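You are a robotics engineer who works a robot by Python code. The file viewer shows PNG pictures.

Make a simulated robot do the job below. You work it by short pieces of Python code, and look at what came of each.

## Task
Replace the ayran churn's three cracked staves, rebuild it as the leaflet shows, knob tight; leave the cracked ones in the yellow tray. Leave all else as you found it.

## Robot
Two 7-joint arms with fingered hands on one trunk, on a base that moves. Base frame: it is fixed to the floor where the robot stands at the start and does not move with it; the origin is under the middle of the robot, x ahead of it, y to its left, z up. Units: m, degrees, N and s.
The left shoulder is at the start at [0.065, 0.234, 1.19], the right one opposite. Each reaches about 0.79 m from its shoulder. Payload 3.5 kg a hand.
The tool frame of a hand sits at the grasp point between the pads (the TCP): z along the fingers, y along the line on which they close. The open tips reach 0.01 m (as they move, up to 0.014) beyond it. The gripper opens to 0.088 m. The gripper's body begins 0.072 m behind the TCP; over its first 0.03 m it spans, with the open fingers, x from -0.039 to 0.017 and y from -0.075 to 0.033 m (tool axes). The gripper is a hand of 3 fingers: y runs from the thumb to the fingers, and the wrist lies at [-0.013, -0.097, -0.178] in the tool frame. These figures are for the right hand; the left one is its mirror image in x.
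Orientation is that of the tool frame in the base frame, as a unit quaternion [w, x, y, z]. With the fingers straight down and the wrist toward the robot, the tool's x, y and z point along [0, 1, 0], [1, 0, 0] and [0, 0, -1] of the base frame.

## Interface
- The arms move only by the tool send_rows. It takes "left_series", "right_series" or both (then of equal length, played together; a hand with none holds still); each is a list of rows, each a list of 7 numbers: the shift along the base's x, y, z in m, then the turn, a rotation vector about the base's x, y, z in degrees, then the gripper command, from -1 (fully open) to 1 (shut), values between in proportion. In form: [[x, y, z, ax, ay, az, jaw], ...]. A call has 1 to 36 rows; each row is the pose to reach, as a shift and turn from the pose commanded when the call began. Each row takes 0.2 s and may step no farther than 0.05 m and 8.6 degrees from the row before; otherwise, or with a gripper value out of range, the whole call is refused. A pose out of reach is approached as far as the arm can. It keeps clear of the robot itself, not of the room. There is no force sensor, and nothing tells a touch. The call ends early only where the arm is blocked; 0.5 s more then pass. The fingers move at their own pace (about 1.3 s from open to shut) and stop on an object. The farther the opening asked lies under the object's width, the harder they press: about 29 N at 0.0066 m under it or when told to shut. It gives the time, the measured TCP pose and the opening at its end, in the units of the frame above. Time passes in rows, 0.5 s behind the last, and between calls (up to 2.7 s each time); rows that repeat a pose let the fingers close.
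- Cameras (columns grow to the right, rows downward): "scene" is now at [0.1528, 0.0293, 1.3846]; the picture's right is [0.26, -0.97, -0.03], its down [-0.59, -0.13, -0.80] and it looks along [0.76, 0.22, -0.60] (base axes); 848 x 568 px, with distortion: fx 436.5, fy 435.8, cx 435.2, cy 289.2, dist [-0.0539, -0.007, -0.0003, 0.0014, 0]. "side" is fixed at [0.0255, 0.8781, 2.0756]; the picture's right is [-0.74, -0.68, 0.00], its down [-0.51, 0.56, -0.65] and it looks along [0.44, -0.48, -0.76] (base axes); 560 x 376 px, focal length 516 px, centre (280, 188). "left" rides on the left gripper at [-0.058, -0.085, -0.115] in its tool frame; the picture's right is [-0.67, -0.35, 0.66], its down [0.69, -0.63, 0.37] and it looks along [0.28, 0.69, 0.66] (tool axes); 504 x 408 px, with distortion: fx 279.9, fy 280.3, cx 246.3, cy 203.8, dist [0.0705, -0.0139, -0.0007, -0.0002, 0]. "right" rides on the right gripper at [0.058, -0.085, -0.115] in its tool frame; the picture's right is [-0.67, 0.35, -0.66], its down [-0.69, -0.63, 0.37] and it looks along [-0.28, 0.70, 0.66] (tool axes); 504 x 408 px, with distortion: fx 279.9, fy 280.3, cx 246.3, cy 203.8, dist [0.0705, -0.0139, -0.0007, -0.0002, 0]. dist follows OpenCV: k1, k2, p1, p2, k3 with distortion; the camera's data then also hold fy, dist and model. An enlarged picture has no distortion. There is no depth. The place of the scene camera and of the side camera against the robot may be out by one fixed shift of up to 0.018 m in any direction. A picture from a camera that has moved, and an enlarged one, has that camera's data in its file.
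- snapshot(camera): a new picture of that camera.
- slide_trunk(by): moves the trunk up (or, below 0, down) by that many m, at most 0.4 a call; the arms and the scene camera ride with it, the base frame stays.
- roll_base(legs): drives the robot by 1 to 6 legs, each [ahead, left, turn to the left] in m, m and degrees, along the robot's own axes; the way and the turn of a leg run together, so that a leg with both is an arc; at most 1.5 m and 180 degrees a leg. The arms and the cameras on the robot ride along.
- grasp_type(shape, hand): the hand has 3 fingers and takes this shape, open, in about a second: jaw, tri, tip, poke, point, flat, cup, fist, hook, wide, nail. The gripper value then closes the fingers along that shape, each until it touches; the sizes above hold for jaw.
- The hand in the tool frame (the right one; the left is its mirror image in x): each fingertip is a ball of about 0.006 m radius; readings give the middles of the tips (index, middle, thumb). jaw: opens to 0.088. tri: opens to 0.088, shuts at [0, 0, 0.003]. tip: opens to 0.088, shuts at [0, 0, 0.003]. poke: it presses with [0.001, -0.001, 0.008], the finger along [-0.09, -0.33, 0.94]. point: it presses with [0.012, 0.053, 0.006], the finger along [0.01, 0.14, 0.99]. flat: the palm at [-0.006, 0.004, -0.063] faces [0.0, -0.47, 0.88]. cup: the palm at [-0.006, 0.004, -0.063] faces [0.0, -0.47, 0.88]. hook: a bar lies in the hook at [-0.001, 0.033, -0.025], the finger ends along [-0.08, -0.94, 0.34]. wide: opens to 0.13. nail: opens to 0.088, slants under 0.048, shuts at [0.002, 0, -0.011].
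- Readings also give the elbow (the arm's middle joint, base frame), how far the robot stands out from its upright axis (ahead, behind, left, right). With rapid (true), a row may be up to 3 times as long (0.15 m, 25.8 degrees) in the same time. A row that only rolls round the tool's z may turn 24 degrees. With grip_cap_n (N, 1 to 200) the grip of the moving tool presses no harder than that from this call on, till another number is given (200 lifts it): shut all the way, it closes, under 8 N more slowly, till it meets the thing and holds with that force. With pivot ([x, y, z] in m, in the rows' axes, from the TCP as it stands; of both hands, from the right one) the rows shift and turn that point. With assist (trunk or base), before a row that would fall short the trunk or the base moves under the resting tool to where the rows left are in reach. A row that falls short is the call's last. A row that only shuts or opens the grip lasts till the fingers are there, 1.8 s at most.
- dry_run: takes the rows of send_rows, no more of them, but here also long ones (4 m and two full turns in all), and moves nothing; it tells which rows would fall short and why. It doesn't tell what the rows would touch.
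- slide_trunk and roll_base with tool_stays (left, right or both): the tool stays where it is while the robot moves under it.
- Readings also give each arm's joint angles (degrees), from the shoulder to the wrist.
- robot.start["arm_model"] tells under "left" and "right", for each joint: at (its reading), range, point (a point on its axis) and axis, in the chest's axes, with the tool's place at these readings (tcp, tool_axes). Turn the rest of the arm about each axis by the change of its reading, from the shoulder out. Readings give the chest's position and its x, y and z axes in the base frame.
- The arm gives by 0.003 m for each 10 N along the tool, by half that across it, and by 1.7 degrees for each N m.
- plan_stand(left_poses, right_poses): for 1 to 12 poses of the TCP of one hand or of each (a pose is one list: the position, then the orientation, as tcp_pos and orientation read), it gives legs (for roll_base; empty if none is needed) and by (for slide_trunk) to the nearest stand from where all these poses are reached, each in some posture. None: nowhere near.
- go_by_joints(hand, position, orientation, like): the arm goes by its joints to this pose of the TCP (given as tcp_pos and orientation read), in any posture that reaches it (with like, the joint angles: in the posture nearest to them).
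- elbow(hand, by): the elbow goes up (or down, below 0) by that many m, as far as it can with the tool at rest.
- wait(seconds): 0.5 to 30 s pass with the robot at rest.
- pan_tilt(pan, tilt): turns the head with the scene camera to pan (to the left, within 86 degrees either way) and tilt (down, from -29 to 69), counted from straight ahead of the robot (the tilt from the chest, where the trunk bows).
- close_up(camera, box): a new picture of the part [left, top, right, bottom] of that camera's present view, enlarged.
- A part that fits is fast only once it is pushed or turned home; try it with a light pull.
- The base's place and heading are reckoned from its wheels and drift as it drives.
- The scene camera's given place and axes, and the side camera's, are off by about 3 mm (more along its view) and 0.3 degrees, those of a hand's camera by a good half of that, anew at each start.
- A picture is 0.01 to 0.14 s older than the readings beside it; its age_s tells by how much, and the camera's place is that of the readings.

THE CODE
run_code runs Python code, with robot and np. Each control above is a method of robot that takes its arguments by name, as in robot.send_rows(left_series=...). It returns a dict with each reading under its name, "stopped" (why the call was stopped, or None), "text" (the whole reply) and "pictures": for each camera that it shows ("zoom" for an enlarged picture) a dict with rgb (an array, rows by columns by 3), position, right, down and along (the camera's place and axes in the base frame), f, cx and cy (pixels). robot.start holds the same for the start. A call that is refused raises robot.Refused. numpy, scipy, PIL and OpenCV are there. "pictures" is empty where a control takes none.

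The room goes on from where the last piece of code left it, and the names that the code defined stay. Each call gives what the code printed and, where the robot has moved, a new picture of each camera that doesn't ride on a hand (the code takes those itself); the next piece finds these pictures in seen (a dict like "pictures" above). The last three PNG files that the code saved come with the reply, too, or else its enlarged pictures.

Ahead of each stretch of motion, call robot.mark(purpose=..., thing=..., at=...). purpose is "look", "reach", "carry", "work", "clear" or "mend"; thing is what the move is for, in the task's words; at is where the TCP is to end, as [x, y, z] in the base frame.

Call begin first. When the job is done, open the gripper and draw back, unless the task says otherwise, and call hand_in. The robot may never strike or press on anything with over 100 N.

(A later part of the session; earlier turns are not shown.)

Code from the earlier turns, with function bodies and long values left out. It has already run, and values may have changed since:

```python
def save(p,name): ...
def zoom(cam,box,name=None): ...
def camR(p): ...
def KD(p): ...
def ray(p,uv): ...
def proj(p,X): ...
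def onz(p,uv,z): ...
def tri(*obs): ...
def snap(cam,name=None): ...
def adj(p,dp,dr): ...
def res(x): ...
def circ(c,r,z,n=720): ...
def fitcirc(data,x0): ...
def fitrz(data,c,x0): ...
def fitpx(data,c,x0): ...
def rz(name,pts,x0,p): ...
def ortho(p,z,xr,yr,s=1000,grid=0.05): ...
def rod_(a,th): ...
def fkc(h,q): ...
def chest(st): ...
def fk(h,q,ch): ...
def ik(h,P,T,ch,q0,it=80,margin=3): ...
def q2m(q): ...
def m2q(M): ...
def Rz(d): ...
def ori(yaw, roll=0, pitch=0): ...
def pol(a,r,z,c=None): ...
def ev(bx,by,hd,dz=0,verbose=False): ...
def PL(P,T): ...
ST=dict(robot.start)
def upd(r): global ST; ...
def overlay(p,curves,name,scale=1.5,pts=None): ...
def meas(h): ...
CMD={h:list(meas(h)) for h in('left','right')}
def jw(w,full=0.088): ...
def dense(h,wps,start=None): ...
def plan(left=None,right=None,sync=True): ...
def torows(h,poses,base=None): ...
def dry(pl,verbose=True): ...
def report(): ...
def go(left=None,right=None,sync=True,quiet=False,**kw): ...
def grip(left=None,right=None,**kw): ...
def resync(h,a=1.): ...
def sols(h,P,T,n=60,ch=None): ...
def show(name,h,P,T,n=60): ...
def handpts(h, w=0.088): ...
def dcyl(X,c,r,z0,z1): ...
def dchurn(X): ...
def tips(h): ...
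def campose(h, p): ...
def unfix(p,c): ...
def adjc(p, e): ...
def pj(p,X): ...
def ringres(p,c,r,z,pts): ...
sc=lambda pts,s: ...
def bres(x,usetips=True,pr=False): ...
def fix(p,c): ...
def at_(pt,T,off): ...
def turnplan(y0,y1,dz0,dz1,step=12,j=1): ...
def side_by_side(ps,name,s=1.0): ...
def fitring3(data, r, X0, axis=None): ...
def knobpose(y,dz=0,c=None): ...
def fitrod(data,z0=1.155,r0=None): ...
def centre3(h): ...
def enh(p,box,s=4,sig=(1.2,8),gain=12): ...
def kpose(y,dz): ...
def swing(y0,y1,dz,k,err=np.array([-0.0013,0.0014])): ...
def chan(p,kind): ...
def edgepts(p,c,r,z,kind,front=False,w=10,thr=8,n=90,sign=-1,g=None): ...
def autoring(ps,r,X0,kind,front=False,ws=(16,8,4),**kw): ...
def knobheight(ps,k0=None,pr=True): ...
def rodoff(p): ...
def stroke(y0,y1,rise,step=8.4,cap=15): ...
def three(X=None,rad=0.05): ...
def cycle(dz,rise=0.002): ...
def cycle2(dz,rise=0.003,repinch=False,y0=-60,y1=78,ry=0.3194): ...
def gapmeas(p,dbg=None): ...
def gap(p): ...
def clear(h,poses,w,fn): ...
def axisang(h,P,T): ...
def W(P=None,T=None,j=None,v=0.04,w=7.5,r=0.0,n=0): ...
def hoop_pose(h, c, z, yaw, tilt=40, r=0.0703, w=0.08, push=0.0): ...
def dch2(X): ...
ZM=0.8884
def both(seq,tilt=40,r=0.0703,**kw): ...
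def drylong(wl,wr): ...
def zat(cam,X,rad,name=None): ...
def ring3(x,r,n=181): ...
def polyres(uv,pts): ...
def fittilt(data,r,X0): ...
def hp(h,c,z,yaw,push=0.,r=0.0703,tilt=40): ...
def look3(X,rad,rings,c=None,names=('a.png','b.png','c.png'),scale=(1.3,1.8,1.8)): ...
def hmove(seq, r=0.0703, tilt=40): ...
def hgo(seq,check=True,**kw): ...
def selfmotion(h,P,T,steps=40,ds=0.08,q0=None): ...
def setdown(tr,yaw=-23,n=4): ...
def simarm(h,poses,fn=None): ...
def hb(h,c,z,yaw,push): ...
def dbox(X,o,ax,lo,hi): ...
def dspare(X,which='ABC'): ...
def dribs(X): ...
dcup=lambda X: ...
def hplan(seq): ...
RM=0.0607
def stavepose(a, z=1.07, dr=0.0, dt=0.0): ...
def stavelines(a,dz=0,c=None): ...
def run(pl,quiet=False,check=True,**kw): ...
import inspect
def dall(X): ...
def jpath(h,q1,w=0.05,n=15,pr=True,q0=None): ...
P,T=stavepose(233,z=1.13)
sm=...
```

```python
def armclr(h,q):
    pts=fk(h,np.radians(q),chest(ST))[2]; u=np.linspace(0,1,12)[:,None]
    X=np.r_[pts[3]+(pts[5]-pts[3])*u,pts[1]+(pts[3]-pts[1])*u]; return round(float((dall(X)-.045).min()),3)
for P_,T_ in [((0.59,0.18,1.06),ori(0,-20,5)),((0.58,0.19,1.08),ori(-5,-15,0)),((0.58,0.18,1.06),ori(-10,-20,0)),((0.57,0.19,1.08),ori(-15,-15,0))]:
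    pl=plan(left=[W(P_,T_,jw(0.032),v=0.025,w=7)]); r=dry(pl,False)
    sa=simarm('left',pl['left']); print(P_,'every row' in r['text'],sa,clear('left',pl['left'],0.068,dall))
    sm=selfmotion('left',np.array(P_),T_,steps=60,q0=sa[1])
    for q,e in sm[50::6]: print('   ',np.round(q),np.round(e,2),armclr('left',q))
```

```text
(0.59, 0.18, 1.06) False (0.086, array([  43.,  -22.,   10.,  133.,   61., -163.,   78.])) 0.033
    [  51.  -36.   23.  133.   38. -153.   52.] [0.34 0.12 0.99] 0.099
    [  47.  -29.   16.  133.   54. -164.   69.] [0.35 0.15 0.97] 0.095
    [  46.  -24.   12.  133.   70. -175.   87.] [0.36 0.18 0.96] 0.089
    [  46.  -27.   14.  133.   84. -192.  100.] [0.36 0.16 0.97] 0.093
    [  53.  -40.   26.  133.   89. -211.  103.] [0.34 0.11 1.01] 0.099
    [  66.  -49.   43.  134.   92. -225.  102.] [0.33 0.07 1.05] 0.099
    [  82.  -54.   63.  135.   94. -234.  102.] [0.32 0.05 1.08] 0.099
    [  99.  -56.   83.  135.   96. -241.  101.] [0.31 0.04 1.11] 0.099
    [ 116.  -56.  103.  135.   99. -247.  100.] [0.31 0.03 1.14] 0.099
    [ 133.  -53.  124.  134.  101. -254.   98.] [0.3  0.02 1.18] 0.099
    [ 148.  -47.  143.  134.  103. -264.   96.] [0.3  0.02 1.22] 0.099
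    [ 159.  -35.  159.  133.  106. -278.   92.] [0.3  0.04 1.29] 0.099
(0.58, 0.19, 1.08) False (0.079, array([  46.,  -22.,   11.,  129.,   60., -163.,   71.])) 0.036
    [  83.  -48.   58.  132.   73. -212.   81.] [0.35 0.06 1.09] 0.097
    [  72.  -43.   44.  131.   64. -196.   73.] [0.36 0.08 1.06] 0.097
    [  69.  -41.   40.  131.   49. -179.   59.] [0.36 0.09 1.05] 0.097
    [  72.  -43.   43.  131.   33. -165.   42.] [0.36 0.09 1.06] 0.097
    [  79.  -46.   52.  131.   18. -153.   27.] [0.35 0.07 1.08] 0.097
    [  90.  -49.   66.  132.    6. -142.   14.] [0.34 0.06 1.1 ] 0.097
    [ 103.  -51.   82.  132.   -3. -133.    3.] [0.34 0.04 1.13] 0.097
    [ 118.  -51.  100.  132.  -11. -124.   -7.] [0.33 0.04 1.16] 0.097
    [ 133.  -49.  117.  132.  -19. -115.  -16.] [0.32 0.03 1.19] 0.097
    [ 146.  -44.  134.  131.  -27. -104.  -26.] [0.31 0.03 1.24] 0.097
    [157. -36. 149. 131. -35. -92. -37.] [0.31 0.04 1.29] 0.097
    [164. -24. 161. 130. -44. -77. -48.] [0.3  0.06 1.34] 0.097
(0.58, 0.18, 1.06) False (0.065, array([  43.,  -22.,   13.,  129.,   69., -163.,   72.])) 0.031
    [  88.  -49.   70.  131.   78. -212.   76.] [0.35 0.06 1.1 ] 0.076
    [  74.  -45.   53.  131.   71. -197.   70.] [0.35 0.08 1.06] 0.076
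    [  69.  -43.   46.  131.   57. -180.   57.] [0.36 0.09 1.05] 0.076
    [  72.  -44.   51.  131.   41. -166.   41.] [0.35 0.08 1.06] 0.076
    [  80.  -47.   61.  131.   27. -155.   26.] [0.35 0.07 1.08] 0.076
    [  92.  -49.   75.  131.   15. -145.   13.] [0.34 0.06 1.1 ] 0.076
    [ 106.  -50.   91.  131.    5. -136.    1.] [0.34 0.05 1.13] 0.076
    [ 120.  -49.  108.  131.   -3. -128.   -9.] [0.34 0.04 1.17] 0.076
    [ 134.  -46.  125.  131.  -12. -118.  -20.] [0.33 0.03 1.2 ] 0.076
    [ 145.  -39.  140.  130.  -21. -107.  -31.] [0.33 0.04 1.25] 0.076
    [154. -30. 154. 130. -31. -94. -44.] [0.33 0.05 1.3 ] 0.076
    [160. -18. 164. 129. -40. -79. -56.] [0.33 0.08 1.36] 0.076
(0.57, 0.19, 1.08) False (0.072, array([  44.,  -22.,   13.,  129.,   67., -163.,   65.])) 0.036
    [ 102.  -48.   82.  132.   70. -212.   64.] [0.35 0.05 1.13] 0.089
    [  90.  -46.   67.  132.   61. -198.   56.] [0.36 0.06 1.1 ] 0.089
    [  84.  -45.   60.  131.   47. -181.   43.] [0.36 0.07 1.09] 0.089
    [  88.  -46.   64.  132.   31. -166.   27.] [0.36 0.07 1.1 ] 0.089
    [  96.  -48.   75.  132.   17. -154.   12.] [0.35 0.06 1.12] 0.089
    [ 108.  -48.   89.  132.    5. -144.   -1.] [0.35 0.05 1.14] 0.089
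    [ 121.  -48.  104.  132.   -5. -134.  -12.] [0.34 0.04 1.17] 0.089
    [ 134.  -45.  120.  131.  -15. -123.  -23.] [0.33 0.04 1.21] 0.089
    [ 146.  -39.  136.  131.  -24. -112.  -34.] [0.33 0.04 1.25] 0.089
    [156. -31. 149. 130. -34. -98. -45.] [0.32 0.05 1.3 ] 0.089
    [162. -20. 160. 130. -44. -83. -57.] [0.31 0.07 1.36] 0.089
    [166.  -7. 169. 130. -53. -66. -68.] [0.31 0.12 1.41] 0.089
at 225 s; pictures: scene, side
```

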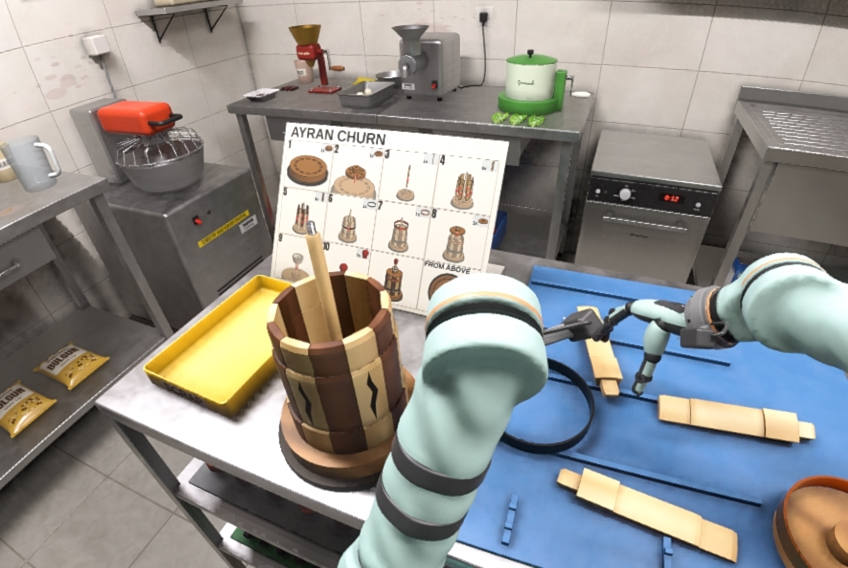

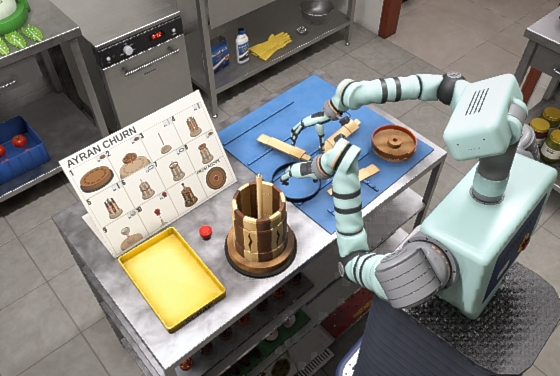

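```python
for P_,T_ in [((0.625,0.155,1.03),ori(10,-32,18)),((0.625,0.16,1.04),ori(0,-30,20)),((0.62,0.16,1.03),ori(0,-35,10))]:
    pl=plan(left=[W(P_,T_,jw(0.05),v=0.025,w=7)]); r=dry(pl,False)
    sa=simarm('left',pl['left']); print(P_,'every row' in r['text'],sa,clear('left',pl['left'],0.068,dall),len(pl['left']))
    sm=selfmotion('left',np.array(P_),T_,steps=60,q0=sa[1])
    if sm[0][1][1]>sm[-1][1][1]: sm=sm[::-1]
    for q,e in sm[59::6]: print('   ',np.round(q),np.round(e,2),armclr('left',q))
```

```text
(0.625, 0.155, 1.03) True (0.063, array([  38.,   25.,  -27.,  133.,   43., -115.,  114.])) 0.028 5
    [  38.   25.  -27.  133.   43. -115.  114.] [0.38 0.41 0.95] 0.063
    [  48.   40.  -39.  133.   49. -111.  130.] [0.41 0.46 1.01] 0.052
    [  60.   51.  -54.  134.   51. -104.  144.] [0.43 0.49 1.09] 0.05
    [ 76.  58. -71. 134.  51. -97. 155.] [0.45 0.5  1.16] 0.059
    [ 92.  61. -89. 135.  49. -91. 165.] [0.45 0.49 1.22] 0.07
    [ 108.   59. -107.  134.   47.  -84.  176.] [0.45 0.46 1.28] 0.078
    [ 123.   53. -124.  134.   43.  -77.  188.] [0.45 0.42 1.34] 0.082
    [ 136.   43. -138.  133.   38.  -70.  202.] [0.44 0.36 1.39] 0.082
    [ 145.   29. -150.  133.   32.  -65.  220.] [0.42 0.29 1.41] 0.082
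    [ 152.   15. -158.  132.   25.  -61.  239.] [0.39 0.21 1.42] 0.082
(0.625, 0.16, 1.04) True (0.053, array([  37.,   28.,  -22.,  133.,   49., -106.,  101.])) 0.024 6
    [  37.   28.  -22.  133.   49. -106.  101.] [0.38 0.42 0.95] 0.053
    [ 46.  44. -34. 134.  50. -99. 116.] [0.4  0.48 1.02] 0.048
    [ 58.  56. -49. 134.  50. -90. 128.] [0.42 0.51 1.09] 0.052
    [ 73.  63. -67. 135.  47. -83. 140.] [0.43 0.52 1.16] 0.06
    [ 89.  66. -85. 135.  43. -77. 150.] [0.43 0.51 1.22] 0.066
    [ 105.   65. -103.  135.   39.  -72.  161.] [0.43 0.49 1.28] 0.068
    [ 120.   61. -121.  135.   34.  -67.  173.] [0.43 0.46 1.33] 0.068
    [ 133.   52. -136.  134.   28.  -64.  188.] [0.43 0.41 1.37] 0.068
    [ 142.   41. -148.  133.   21.  -61.  206.] [0.42 0.35 1.41] 0.068
    [ 149.   27. -158.  133.   14.  -61.  226.] [0.4  0.28 1.43] 0.068
(0.62, 0.16, 1.03) True (0.036, array([  34.,   19.,  -12.,  130.,   61., -111.,   93.])) 0.013 6
    [  34.   19.  -12.  130.   61. -111.   93.] [0.36 0.39 0.93] 0.036
    [ 40.  37. -23. 130.  62. -98. 104.] [0.38 0.46 0.98] 0.034
    [ 48.  52. -36. 131.  60. -85. 114.] [0.4  0.51 1.05] 0.037
    [ 61.  62. -52. 131.  57. -74. 123.] [0.41 0.53 1.12] 0.044
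    [ 75.  68. -70. 132.  51. -65. 132.] [0.41 0.54 1.18] 0.048
    [ 91.  71. -88. 132.  45. -58. 142.] [0.42 0.53 1.23] 0.048
    [ 106.   69. -106.  132.   38.  -52.  153.] [0.42 0.51 1.28] 0.048
    [ 119.   65. -122.  131.   29.  -48.  167.] [0.42 0.48 1.32] 0.048
    [ 130.   58. -136.  131.   19.  -45.  183.] [0.42 0.44 1.36] 0.048
    [ 139.   49. -147.  130.    8.  -44.  202.] [0.42 0.39 1.4 ] 0.048
at 225 s; pictures: scene, side
```

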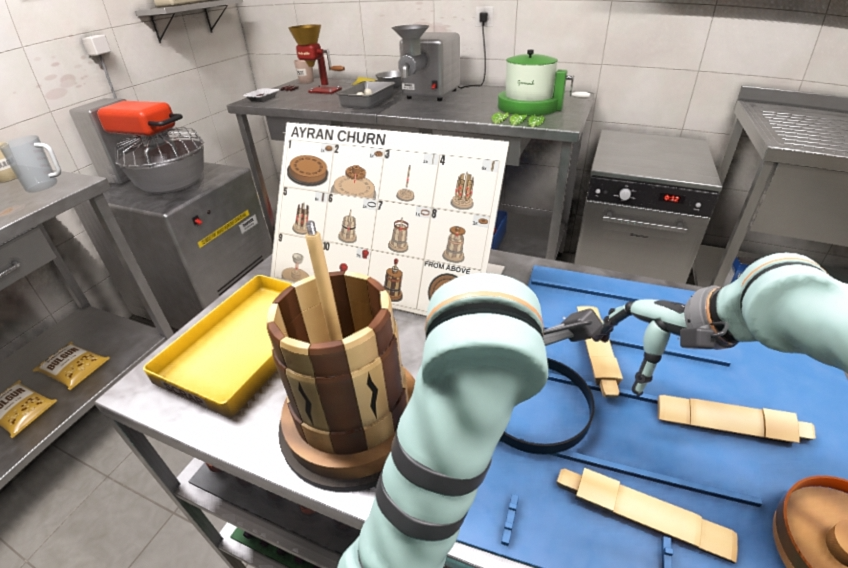

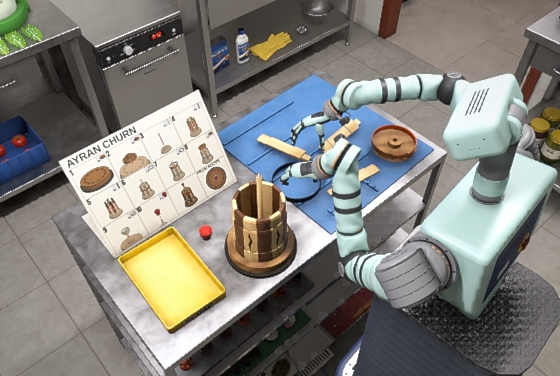

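```python
pl=plan(left=[W((0.625,0.15,1.035),ori(5,-29,20),jw(0.04),v=0.025,w=7)])
print(simarm('left',pl['left']),clear('left',pl['left'],0.068,dall))
robot.mark(purpose='mend',thing='left elbow out of its cramped posture, on the way to the cracked stave',at=[0.625,0.15,1.035])
run(pl)
print(armclr('left',ST['left_joint angles']))
```

```text
(0.06, array([  40.,   26.,  -28.,  133.,   45., -113.,  110.])) 0.036
left P [0.6239 0.1487 1.0355] err mm [-1.1 -1.3  0.5] deg [ 0.3 -0.   0.1] w 0.0376 q [42.0, 28.5, -30.1, 133.3, 46.3, -114.5, 114.0] elb [0.3949, 0.4239, 0.9661]
right P [0.7174 0.0005 0.9665] err mm [0.9 0.8 0.1] deg [0. 0. 0.] w 0.0772 q [73.1, 51.5, -62.8, 89.7, 94.7, -53.8, 43.9] elb [0.4588, -0.3153, 1.136]
0.061
at 227 s; pictures: scene, side
```

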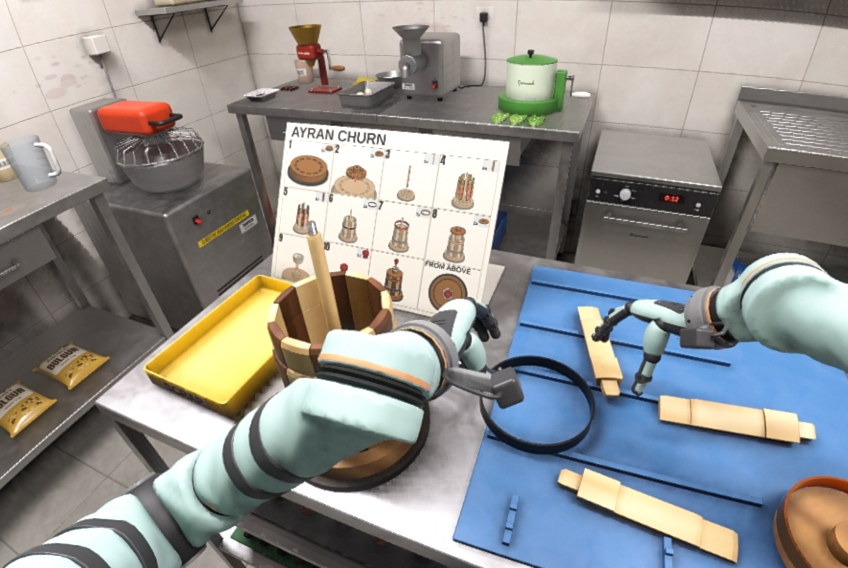

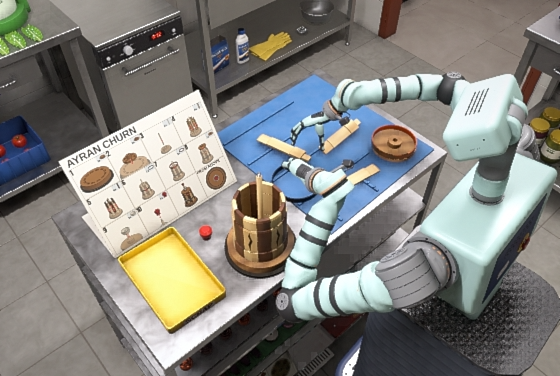

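```python
r=upd(robot.elbow(hand='left',by=0.28)); print(r['stopped']); report(); print(armclr('left',ST['left_joint angles']))
for a in (173,233):
    P,T=stavepose(a); 
    pl=plan(left=[W((0.60,0.17,1.11),ori((a-180)*0.4,-18,12),r=0.04),W(P+[0,0,0.045],T,jw(0.03),r=0.015),W(P,T,v=0.015)]); r=dry(pl,False)
    print(a,[l for l in r['text'].split('\n') if 'fingertips' not in l],simarm('left',pl['left']),[clear('left',[x],0.03,dall) for x in pl['left']])
```

```text
None
left P [0.624  0.1486 1.035 ] err mm [-1.  -1.4  0. ] deg [-0.1 -0.   0.3] w 0.0389 q [97.1, 60.2, -93.2, 134.8, 48.4, -87.9, 163.1] elb [0.4523, 0.4818, 1.2455]
right P [0.7171 0.0004 0.9668] err mm [0.6 0.7 0.4] deg [-0.1 -0.1 -0. ] w 0.0772 q [72.9, 51.3, -62.8, 89.5, 94.6, -53.6, 43.8] elb [0.4555, -0.3161, 1.1356]
0.079
173 ['every row is in reach'] (0.101, array([ 115.,   99., -100.,  140.,   92.,  -69.,   85.])) [0.05, 0.067, 0.055, 0.029, 0.02, 0.007, 0.014, 0.009, -0.006, -0.02]
233 ['every row is in reach'] (0.104, array([ 127.,   62., -108.,  126.,  122., -110.,  171.])) [0.051, 0.062, 0.055, 0.042, 0.028, 0.022, 0.024, 0.017, 0.008, -0.006, -0.02]
at 228 s; pictures: scene, side
```

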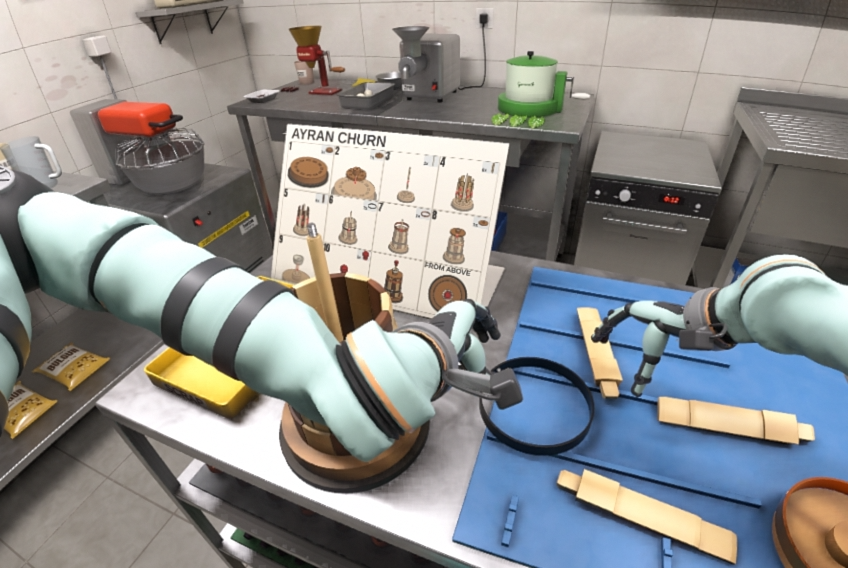

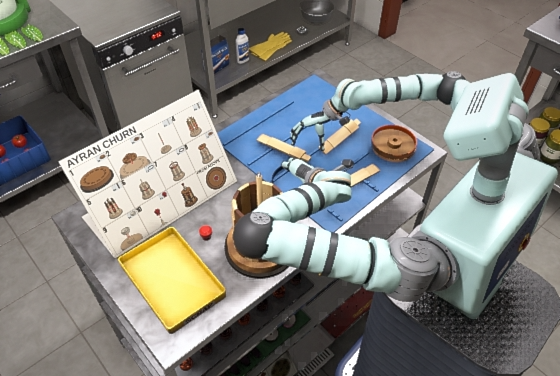

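```python
CMD['left'][0]+=np.array([-.00105,-.00135,.00025]); CMD['right'][0]+=np.array([.00075,.00075,.00025])
P,T=stavepose(173)
wl=[W((0.595,0.17,1.115),ori(0,-16,10),r=0.04),W(P+[-0.008,-0.03,0.045],ori(-7,-3,2),jw(0.032),r=0.02),W(P+[0,0,0.028],T,v=0.02)]
TB=ori(-1.3,0,15); PB=np.array([0.703,-0.150,0.902])
wr=[W(PB-TB[:,2]*0.06,TB,jw(0.06),v=0.03)]
pl=plan(left=wl,right=wr); print(len(pl['left']),simarm('left',pl['left']),[clear('left',[x],0.034,dall) for x in pl['left']],simarm('right',pl['right']),clear('right',pl['right'],0.07,dall))
robot.mark(purpose='reach',thing='cracked stave',at=[float(v) for v in P])
run(pl)
```

```text
8 (0.103, array([116., 100., -95., 138., 100., -73.,  82.])) [0.053, 0.07, 0.059, 0.035, 0.025, 0.021, 0.017, 0.008] (0.336, array([ 63.,  70., -64., 118.,  51., -76., 100.])) 0.035
left P [0.5473 0.3305 1.0992] err mm [ 1.5  0.4 -1.8] deg [ 0.2 -0.  -0.1] w 0.0327 q [112.3, 99.3, -90.4, 138.6, 100.2, -74.7, 83.0] elb [0.2838, 0.5867, 1.2972]
right P [ 0.6877 -0.1475  0.9568] err mm [ 0.2  2.1 -3.2] deg [-0.2  0.  -0. ] w 0.0592 q [63.1, 69.7, -64.0, 118.1, 50.5, -76.2, 100.0] elb [0.3867, -0.3917, 1.1495]
at 231 s; pictures: scene, side
```

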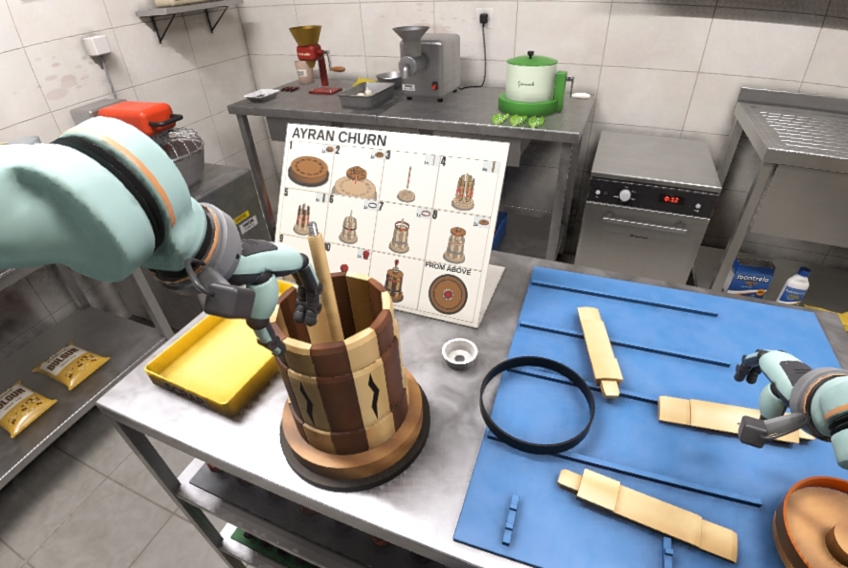

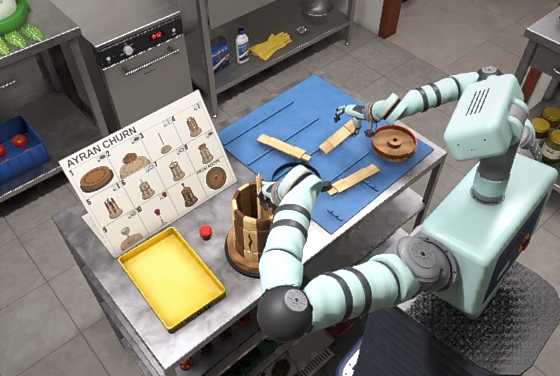

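```python
X=pol(173,0.062,1.07)
zl=zat('left',X,0.05); overlay(zl,stavelines(173),'a.png',2,tips('left'))
zs=zat('scene',pol(173,0.062,1.02),0.12); overlay(zs,stavelines(173),'b.png',1.3,tips('left'))
pr=fix(snap('right'),'right'); overlay(pr,[],'c.png',2,tips('right'))
print(tips('left'),ST['left_fingertips'])
```

```text
[[0.569  0.3232 1.0962]
 [0.5705 0.3364 1.0955]
 [0.5258 0.333  1.0975]] [[-0.0046, 0.0224, 0.003], [0.0087, 0.0223, 0.0037], [-0.0002, -0.0216, 0.0017]]
at 231 s; pictures: a.png, b.png, c.png
```

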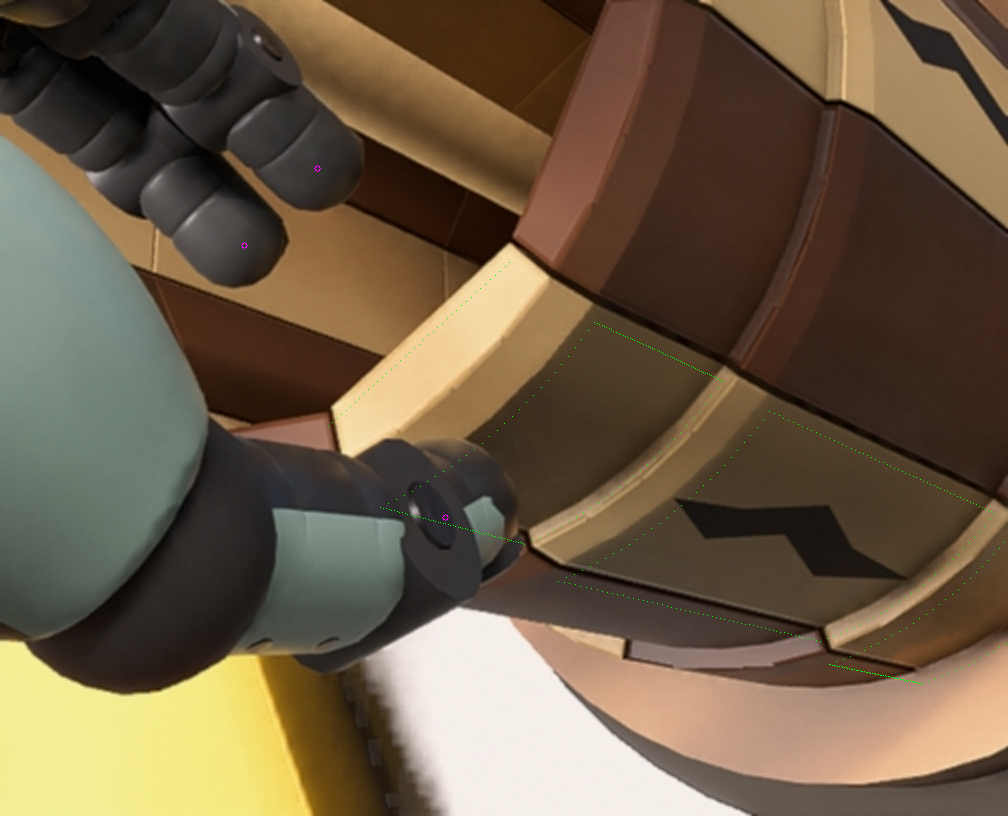

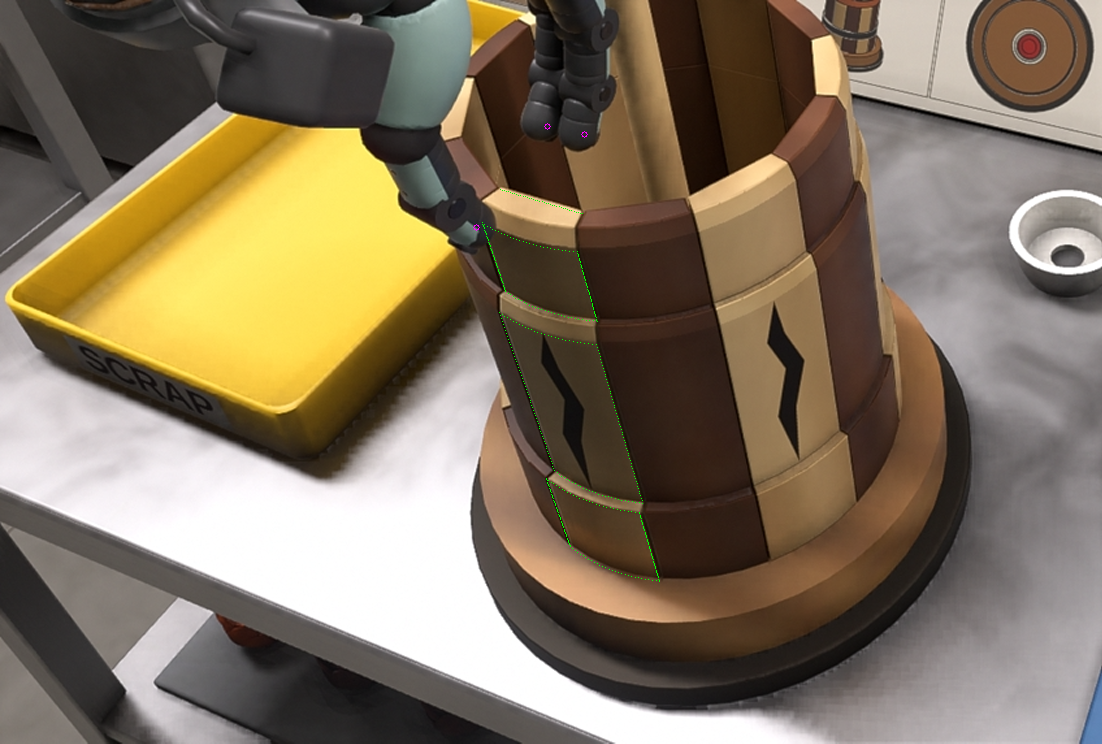

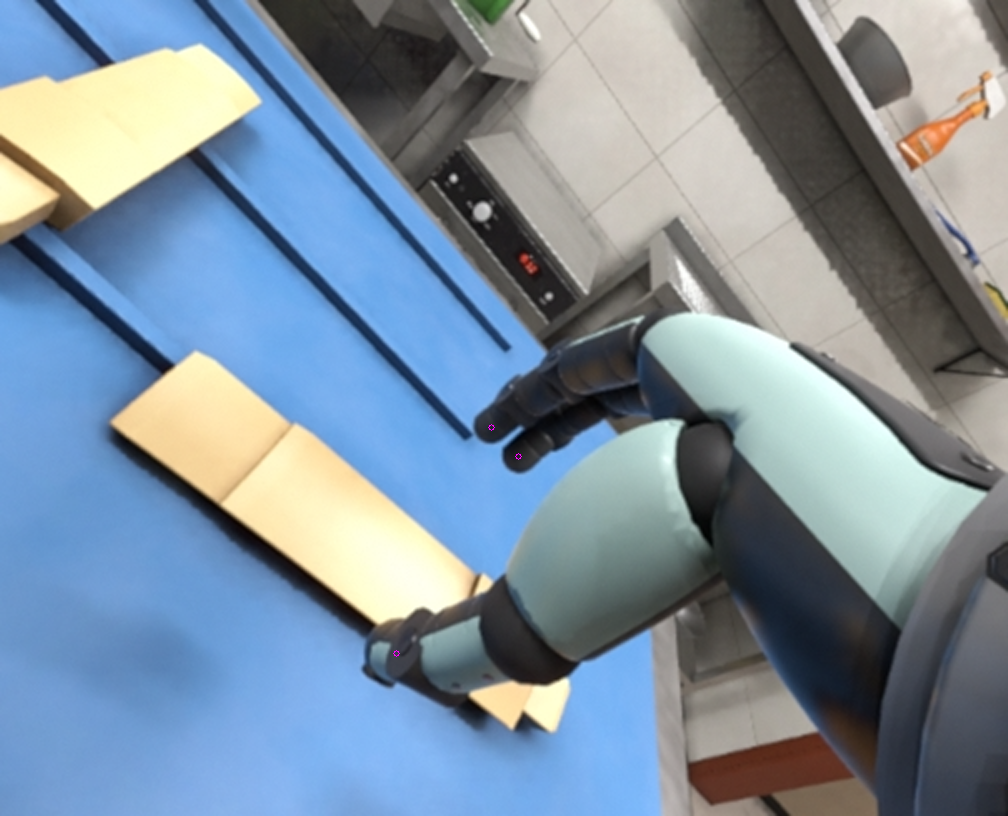

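```python
P,T=stavepose(173); EL=np.array([0.001,0.0006,-0.001])
robot.mark(purpose='reach',thing='cracked stave',at=[float(v) for v in P])
go(left=[W(P-EL,T,jw(0.03),v=0.012)])
print(meas('left')[0]-P)
grip(left=1,grip_cap_n=200)
print(meas('left')[0]-P,ST['left_fingertips'])
X=pol(173,0.062,1.07)
ref173=dict(left=zat('left',X,0.05),scene=zat('scene',pol(173,0.062,1.01),0.12),raw=fix(snap('left'),'left'),cmd=[c.copy() for c in CMD['left']],meas=meas('left'))
overlay(ref173['left'],stavelines(173),'a.png',2,tips('left')); overlay(ref173['scene'],stavelines(173),'b.png',1.3,tips('left'))
```

```text
left P [0.5464 0.3302 1.0727] err mm [ 1.6  0.7 -1.3] deg [ 0.1 -0.1  0. ] w 0.0302 q [108.3, 98.9, -91.7, 140.4, 93.3, -71.7, 85.3] elb [0.2848, 0.5894, 1.2955]
right P [ 0.6878 -0.1475  0.9569] err mm [ 0.3  2.1 -3.1] deg [-0.1 -0.  -0. ] w 0.0592 q [63.1, 69.7, -64.0, 118.1, 50.5, -76.2, 100.0] elb [0.3867, -0.3917, 1.1495]
[ 0.0006  0.0001 -0.0003]
left P [0.5451 0.3305 1.0723] err mm [ 0.3  1.  -1.7] deg [ 0.2 -0.1 -0.1] w 0.0071 q [108.3, 98.8, -91.7, 140.5, 93.3, -71.8, 85.5] elb [0.2855, 0.586, 1.2919]
right P [ 0.6877 -0.1476  0.9569] err mm [ 0.2  2.  -3.1] deg [-0.1 -0.  -0. ] w 0.0592 q [63.1, 69.7, -64.0, 118.1, 50.5, -76.2, 100.0] elb [0.3867, -0.3917, 1.1495]
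[-0.0007  0.0004 -0.0007] [[-0.0048, 0.008, 0.0028], [0.0092, 0.008, 0.0024], [-0.0007, -0.0119, 0.003]]
at 233 s; pictures: scene, side, a.png, b.png
```

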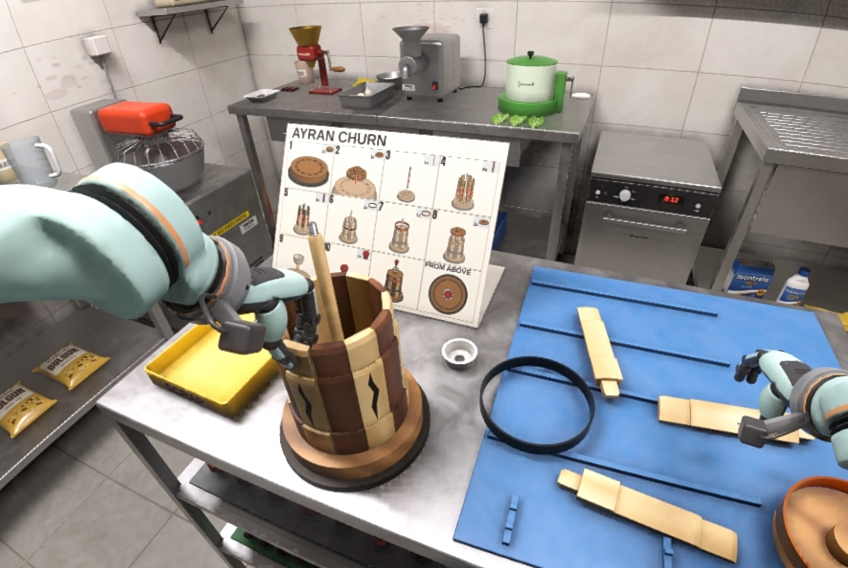

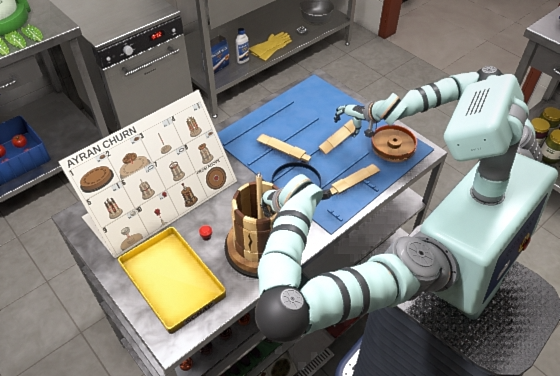

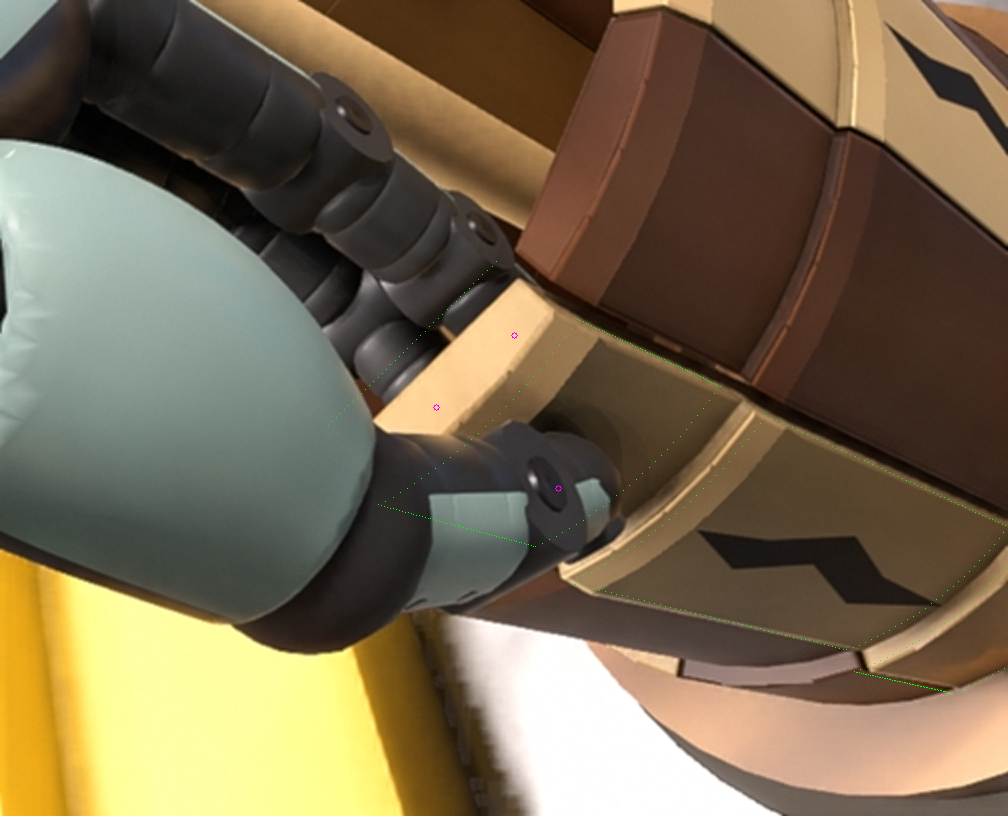

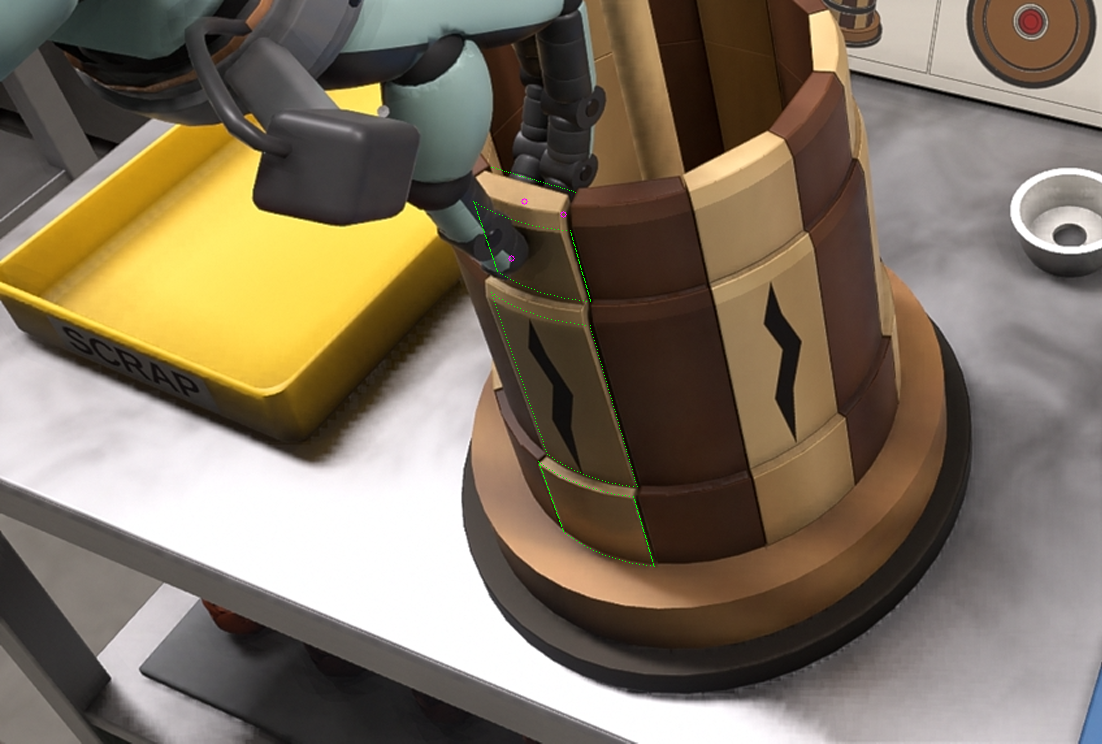

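```python
P0=CMD['left'][0].copy(); T=CMD['left'][1]
robot.mark(purpose='work',thing='cracked stave',at=[float(v) for v in P0+[0,0,0.03]])
go(left=[W(P0+T[:,1]*0.002+[0,0,0.002],n=1),W(P0+T[:,1]*0.002+[0,0,0.013],v=0.004)])
print(ST['left_fingertips'])
zs=zat('scene',pol(173,0.062,1.01),0.12); overlay(zs,stavelines(173,0.012),'b.png',1.3,tips('left'))
zl=zat('left',pol(173,0.062,1.08),0.05); overlay(zl,stavelines(173,0.012),'a.png',2,tips('left'))
```

```text
left P [0.548  0.3299 1.0863] err mm [ 1.2  0.6 -0.7] deg [ 0.2 -0.1 -0.1] w 0.0041 q [109.9, 99.0, -90.5, 139.4, 96.9, -73.3, 84.1] elb [0.2846, 0.589, 1.2966]
right P [ 0.6877 -0.1474  0.9569] err mm [ 0.2  2.2 -3.1] deg [-0.2  0.  -0. ] w 0.0592 q [63.1, 69.7, -64.0, 118.2, 50.5, -76.2, 100.1] elb [0.3867, -0.3917, 1.1495]
[[-0.0051, 0.0075, 0.003], [0.0104, 0.0066, 0.0024], [0.0008, -0.0096, 0.0031]]
at 235 s; pictures: scene, side, b.png, a.png
```

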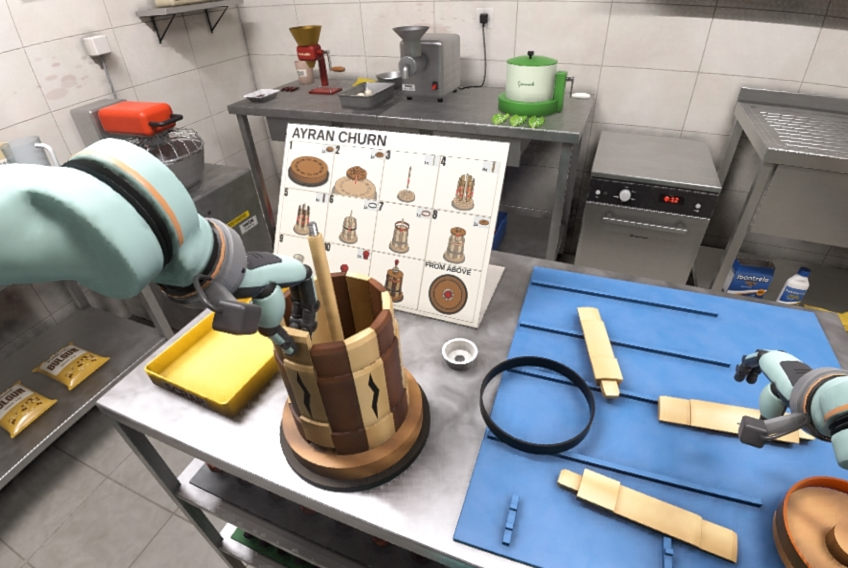

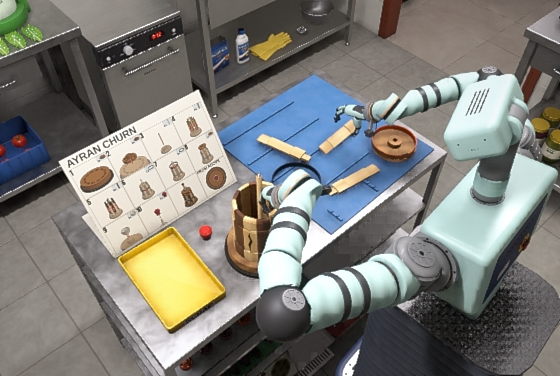

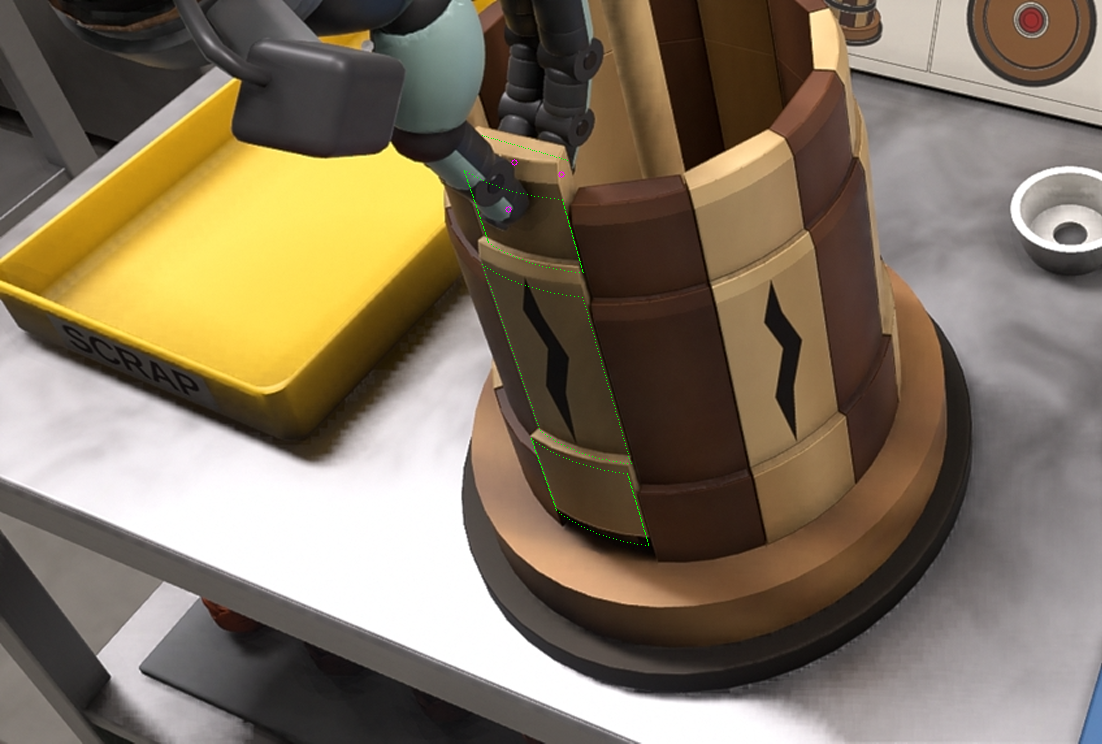

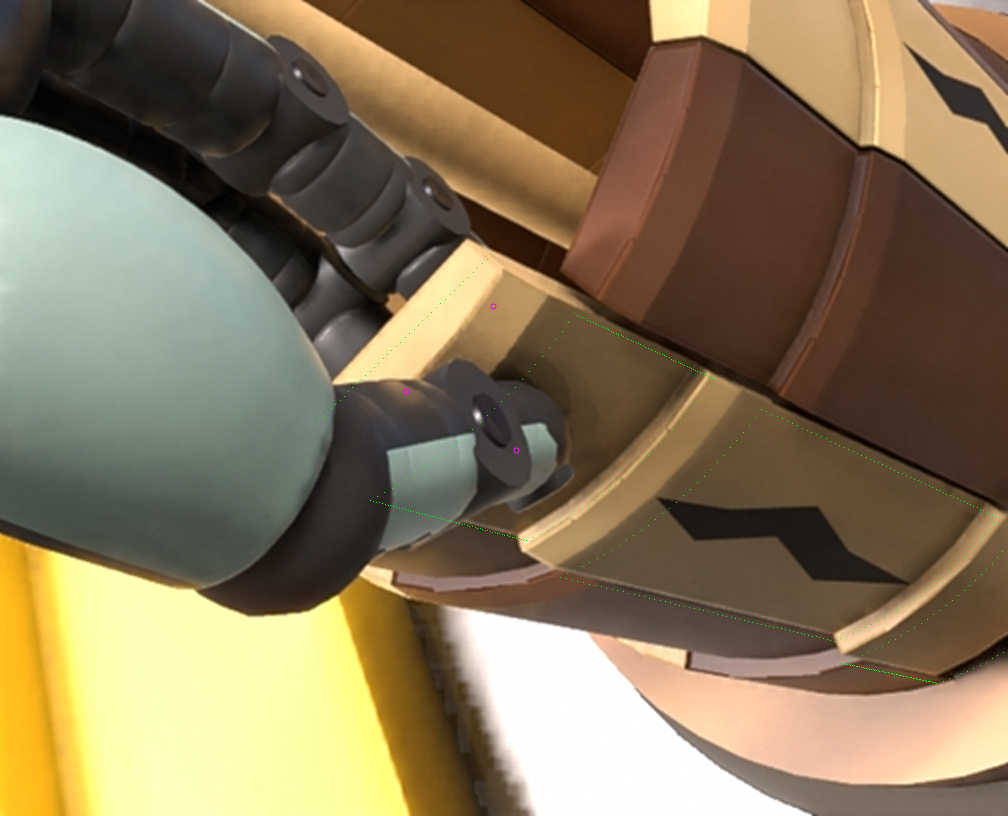

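```python
P1=CMD['left'][0].copy(); T=CMD['left'][1]
go(left=[W(P1+[0,0,0.018],v=0.009,r=0.003),W(P1+[0,0,0.024]-T[:,1]*0.024,v=0.012)],grip_cap_n=15)
print(ST['left_fingertips'])
zs=zat('scene',pol(173,0.07,1.01),0.12,'b.png')
TRC=np.array([0.705,0.556,0]); TRH=-8.2
def tr(x,y,z): return TRC+Rz(TRH)@np.array([x,y,z])
Tl=ori(TRH+180,0,-72); Pl=tr(0.108,0,0.894)-Tl[:,2]*0.176
show('lay','left',Pl,Tl,100); print(Pl)
```

```text
left P [0.5238 0.3325 1.1083] err mm [ 0.8  0.3 -2.7] deg [ 0.2 -0.1 -0.1] w 0.005 q [113.3, 103.4, -87.8, 142.5, 104.3, -77.3, 83.4] elb [0.2623, 0.5935, 1.297]
right P [ 0.6876 -0.1475  0.9569] err mm [ 0.1  2.1 -3.1] deg [-0.2  0.  -0. ] w 0.0592 q [63.1, 69.7, -64.0, 118.1, 50.5, -76.2, 100.0] elb [0.3867, -0.3917, 1.1495]
[[-0.0046, 0.0076, 0.0036], [0.0104, 0.0066, 0.0024], [-0.0001, -0.0104, 0.0025]]
lay left 85
    1 [ 27  22  42 103 160 131 -80] elb [0.32 0.44 0.92]
    1 [   7   85  -10  102 -117   55   -5] elb [0.23 0.62 1.14]
    1 [ 114   97 -144  103  -88   16    8] elb [0.29 0.59 1.28]
    -1 [  30   18   45  103   74 -135 -166] elb [0.33 0.42 0.92]
    -1 [  57    2   78  104   42 -141  162] elb [0.44 0.32 0.99]
    -1 [ 113   97 -143  103   99  -16 -163] elb [0.29 0.59 1.28]
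[0.6462 0.5645 0.9484]
at 236 s; pictures: scene, side, b.png
```

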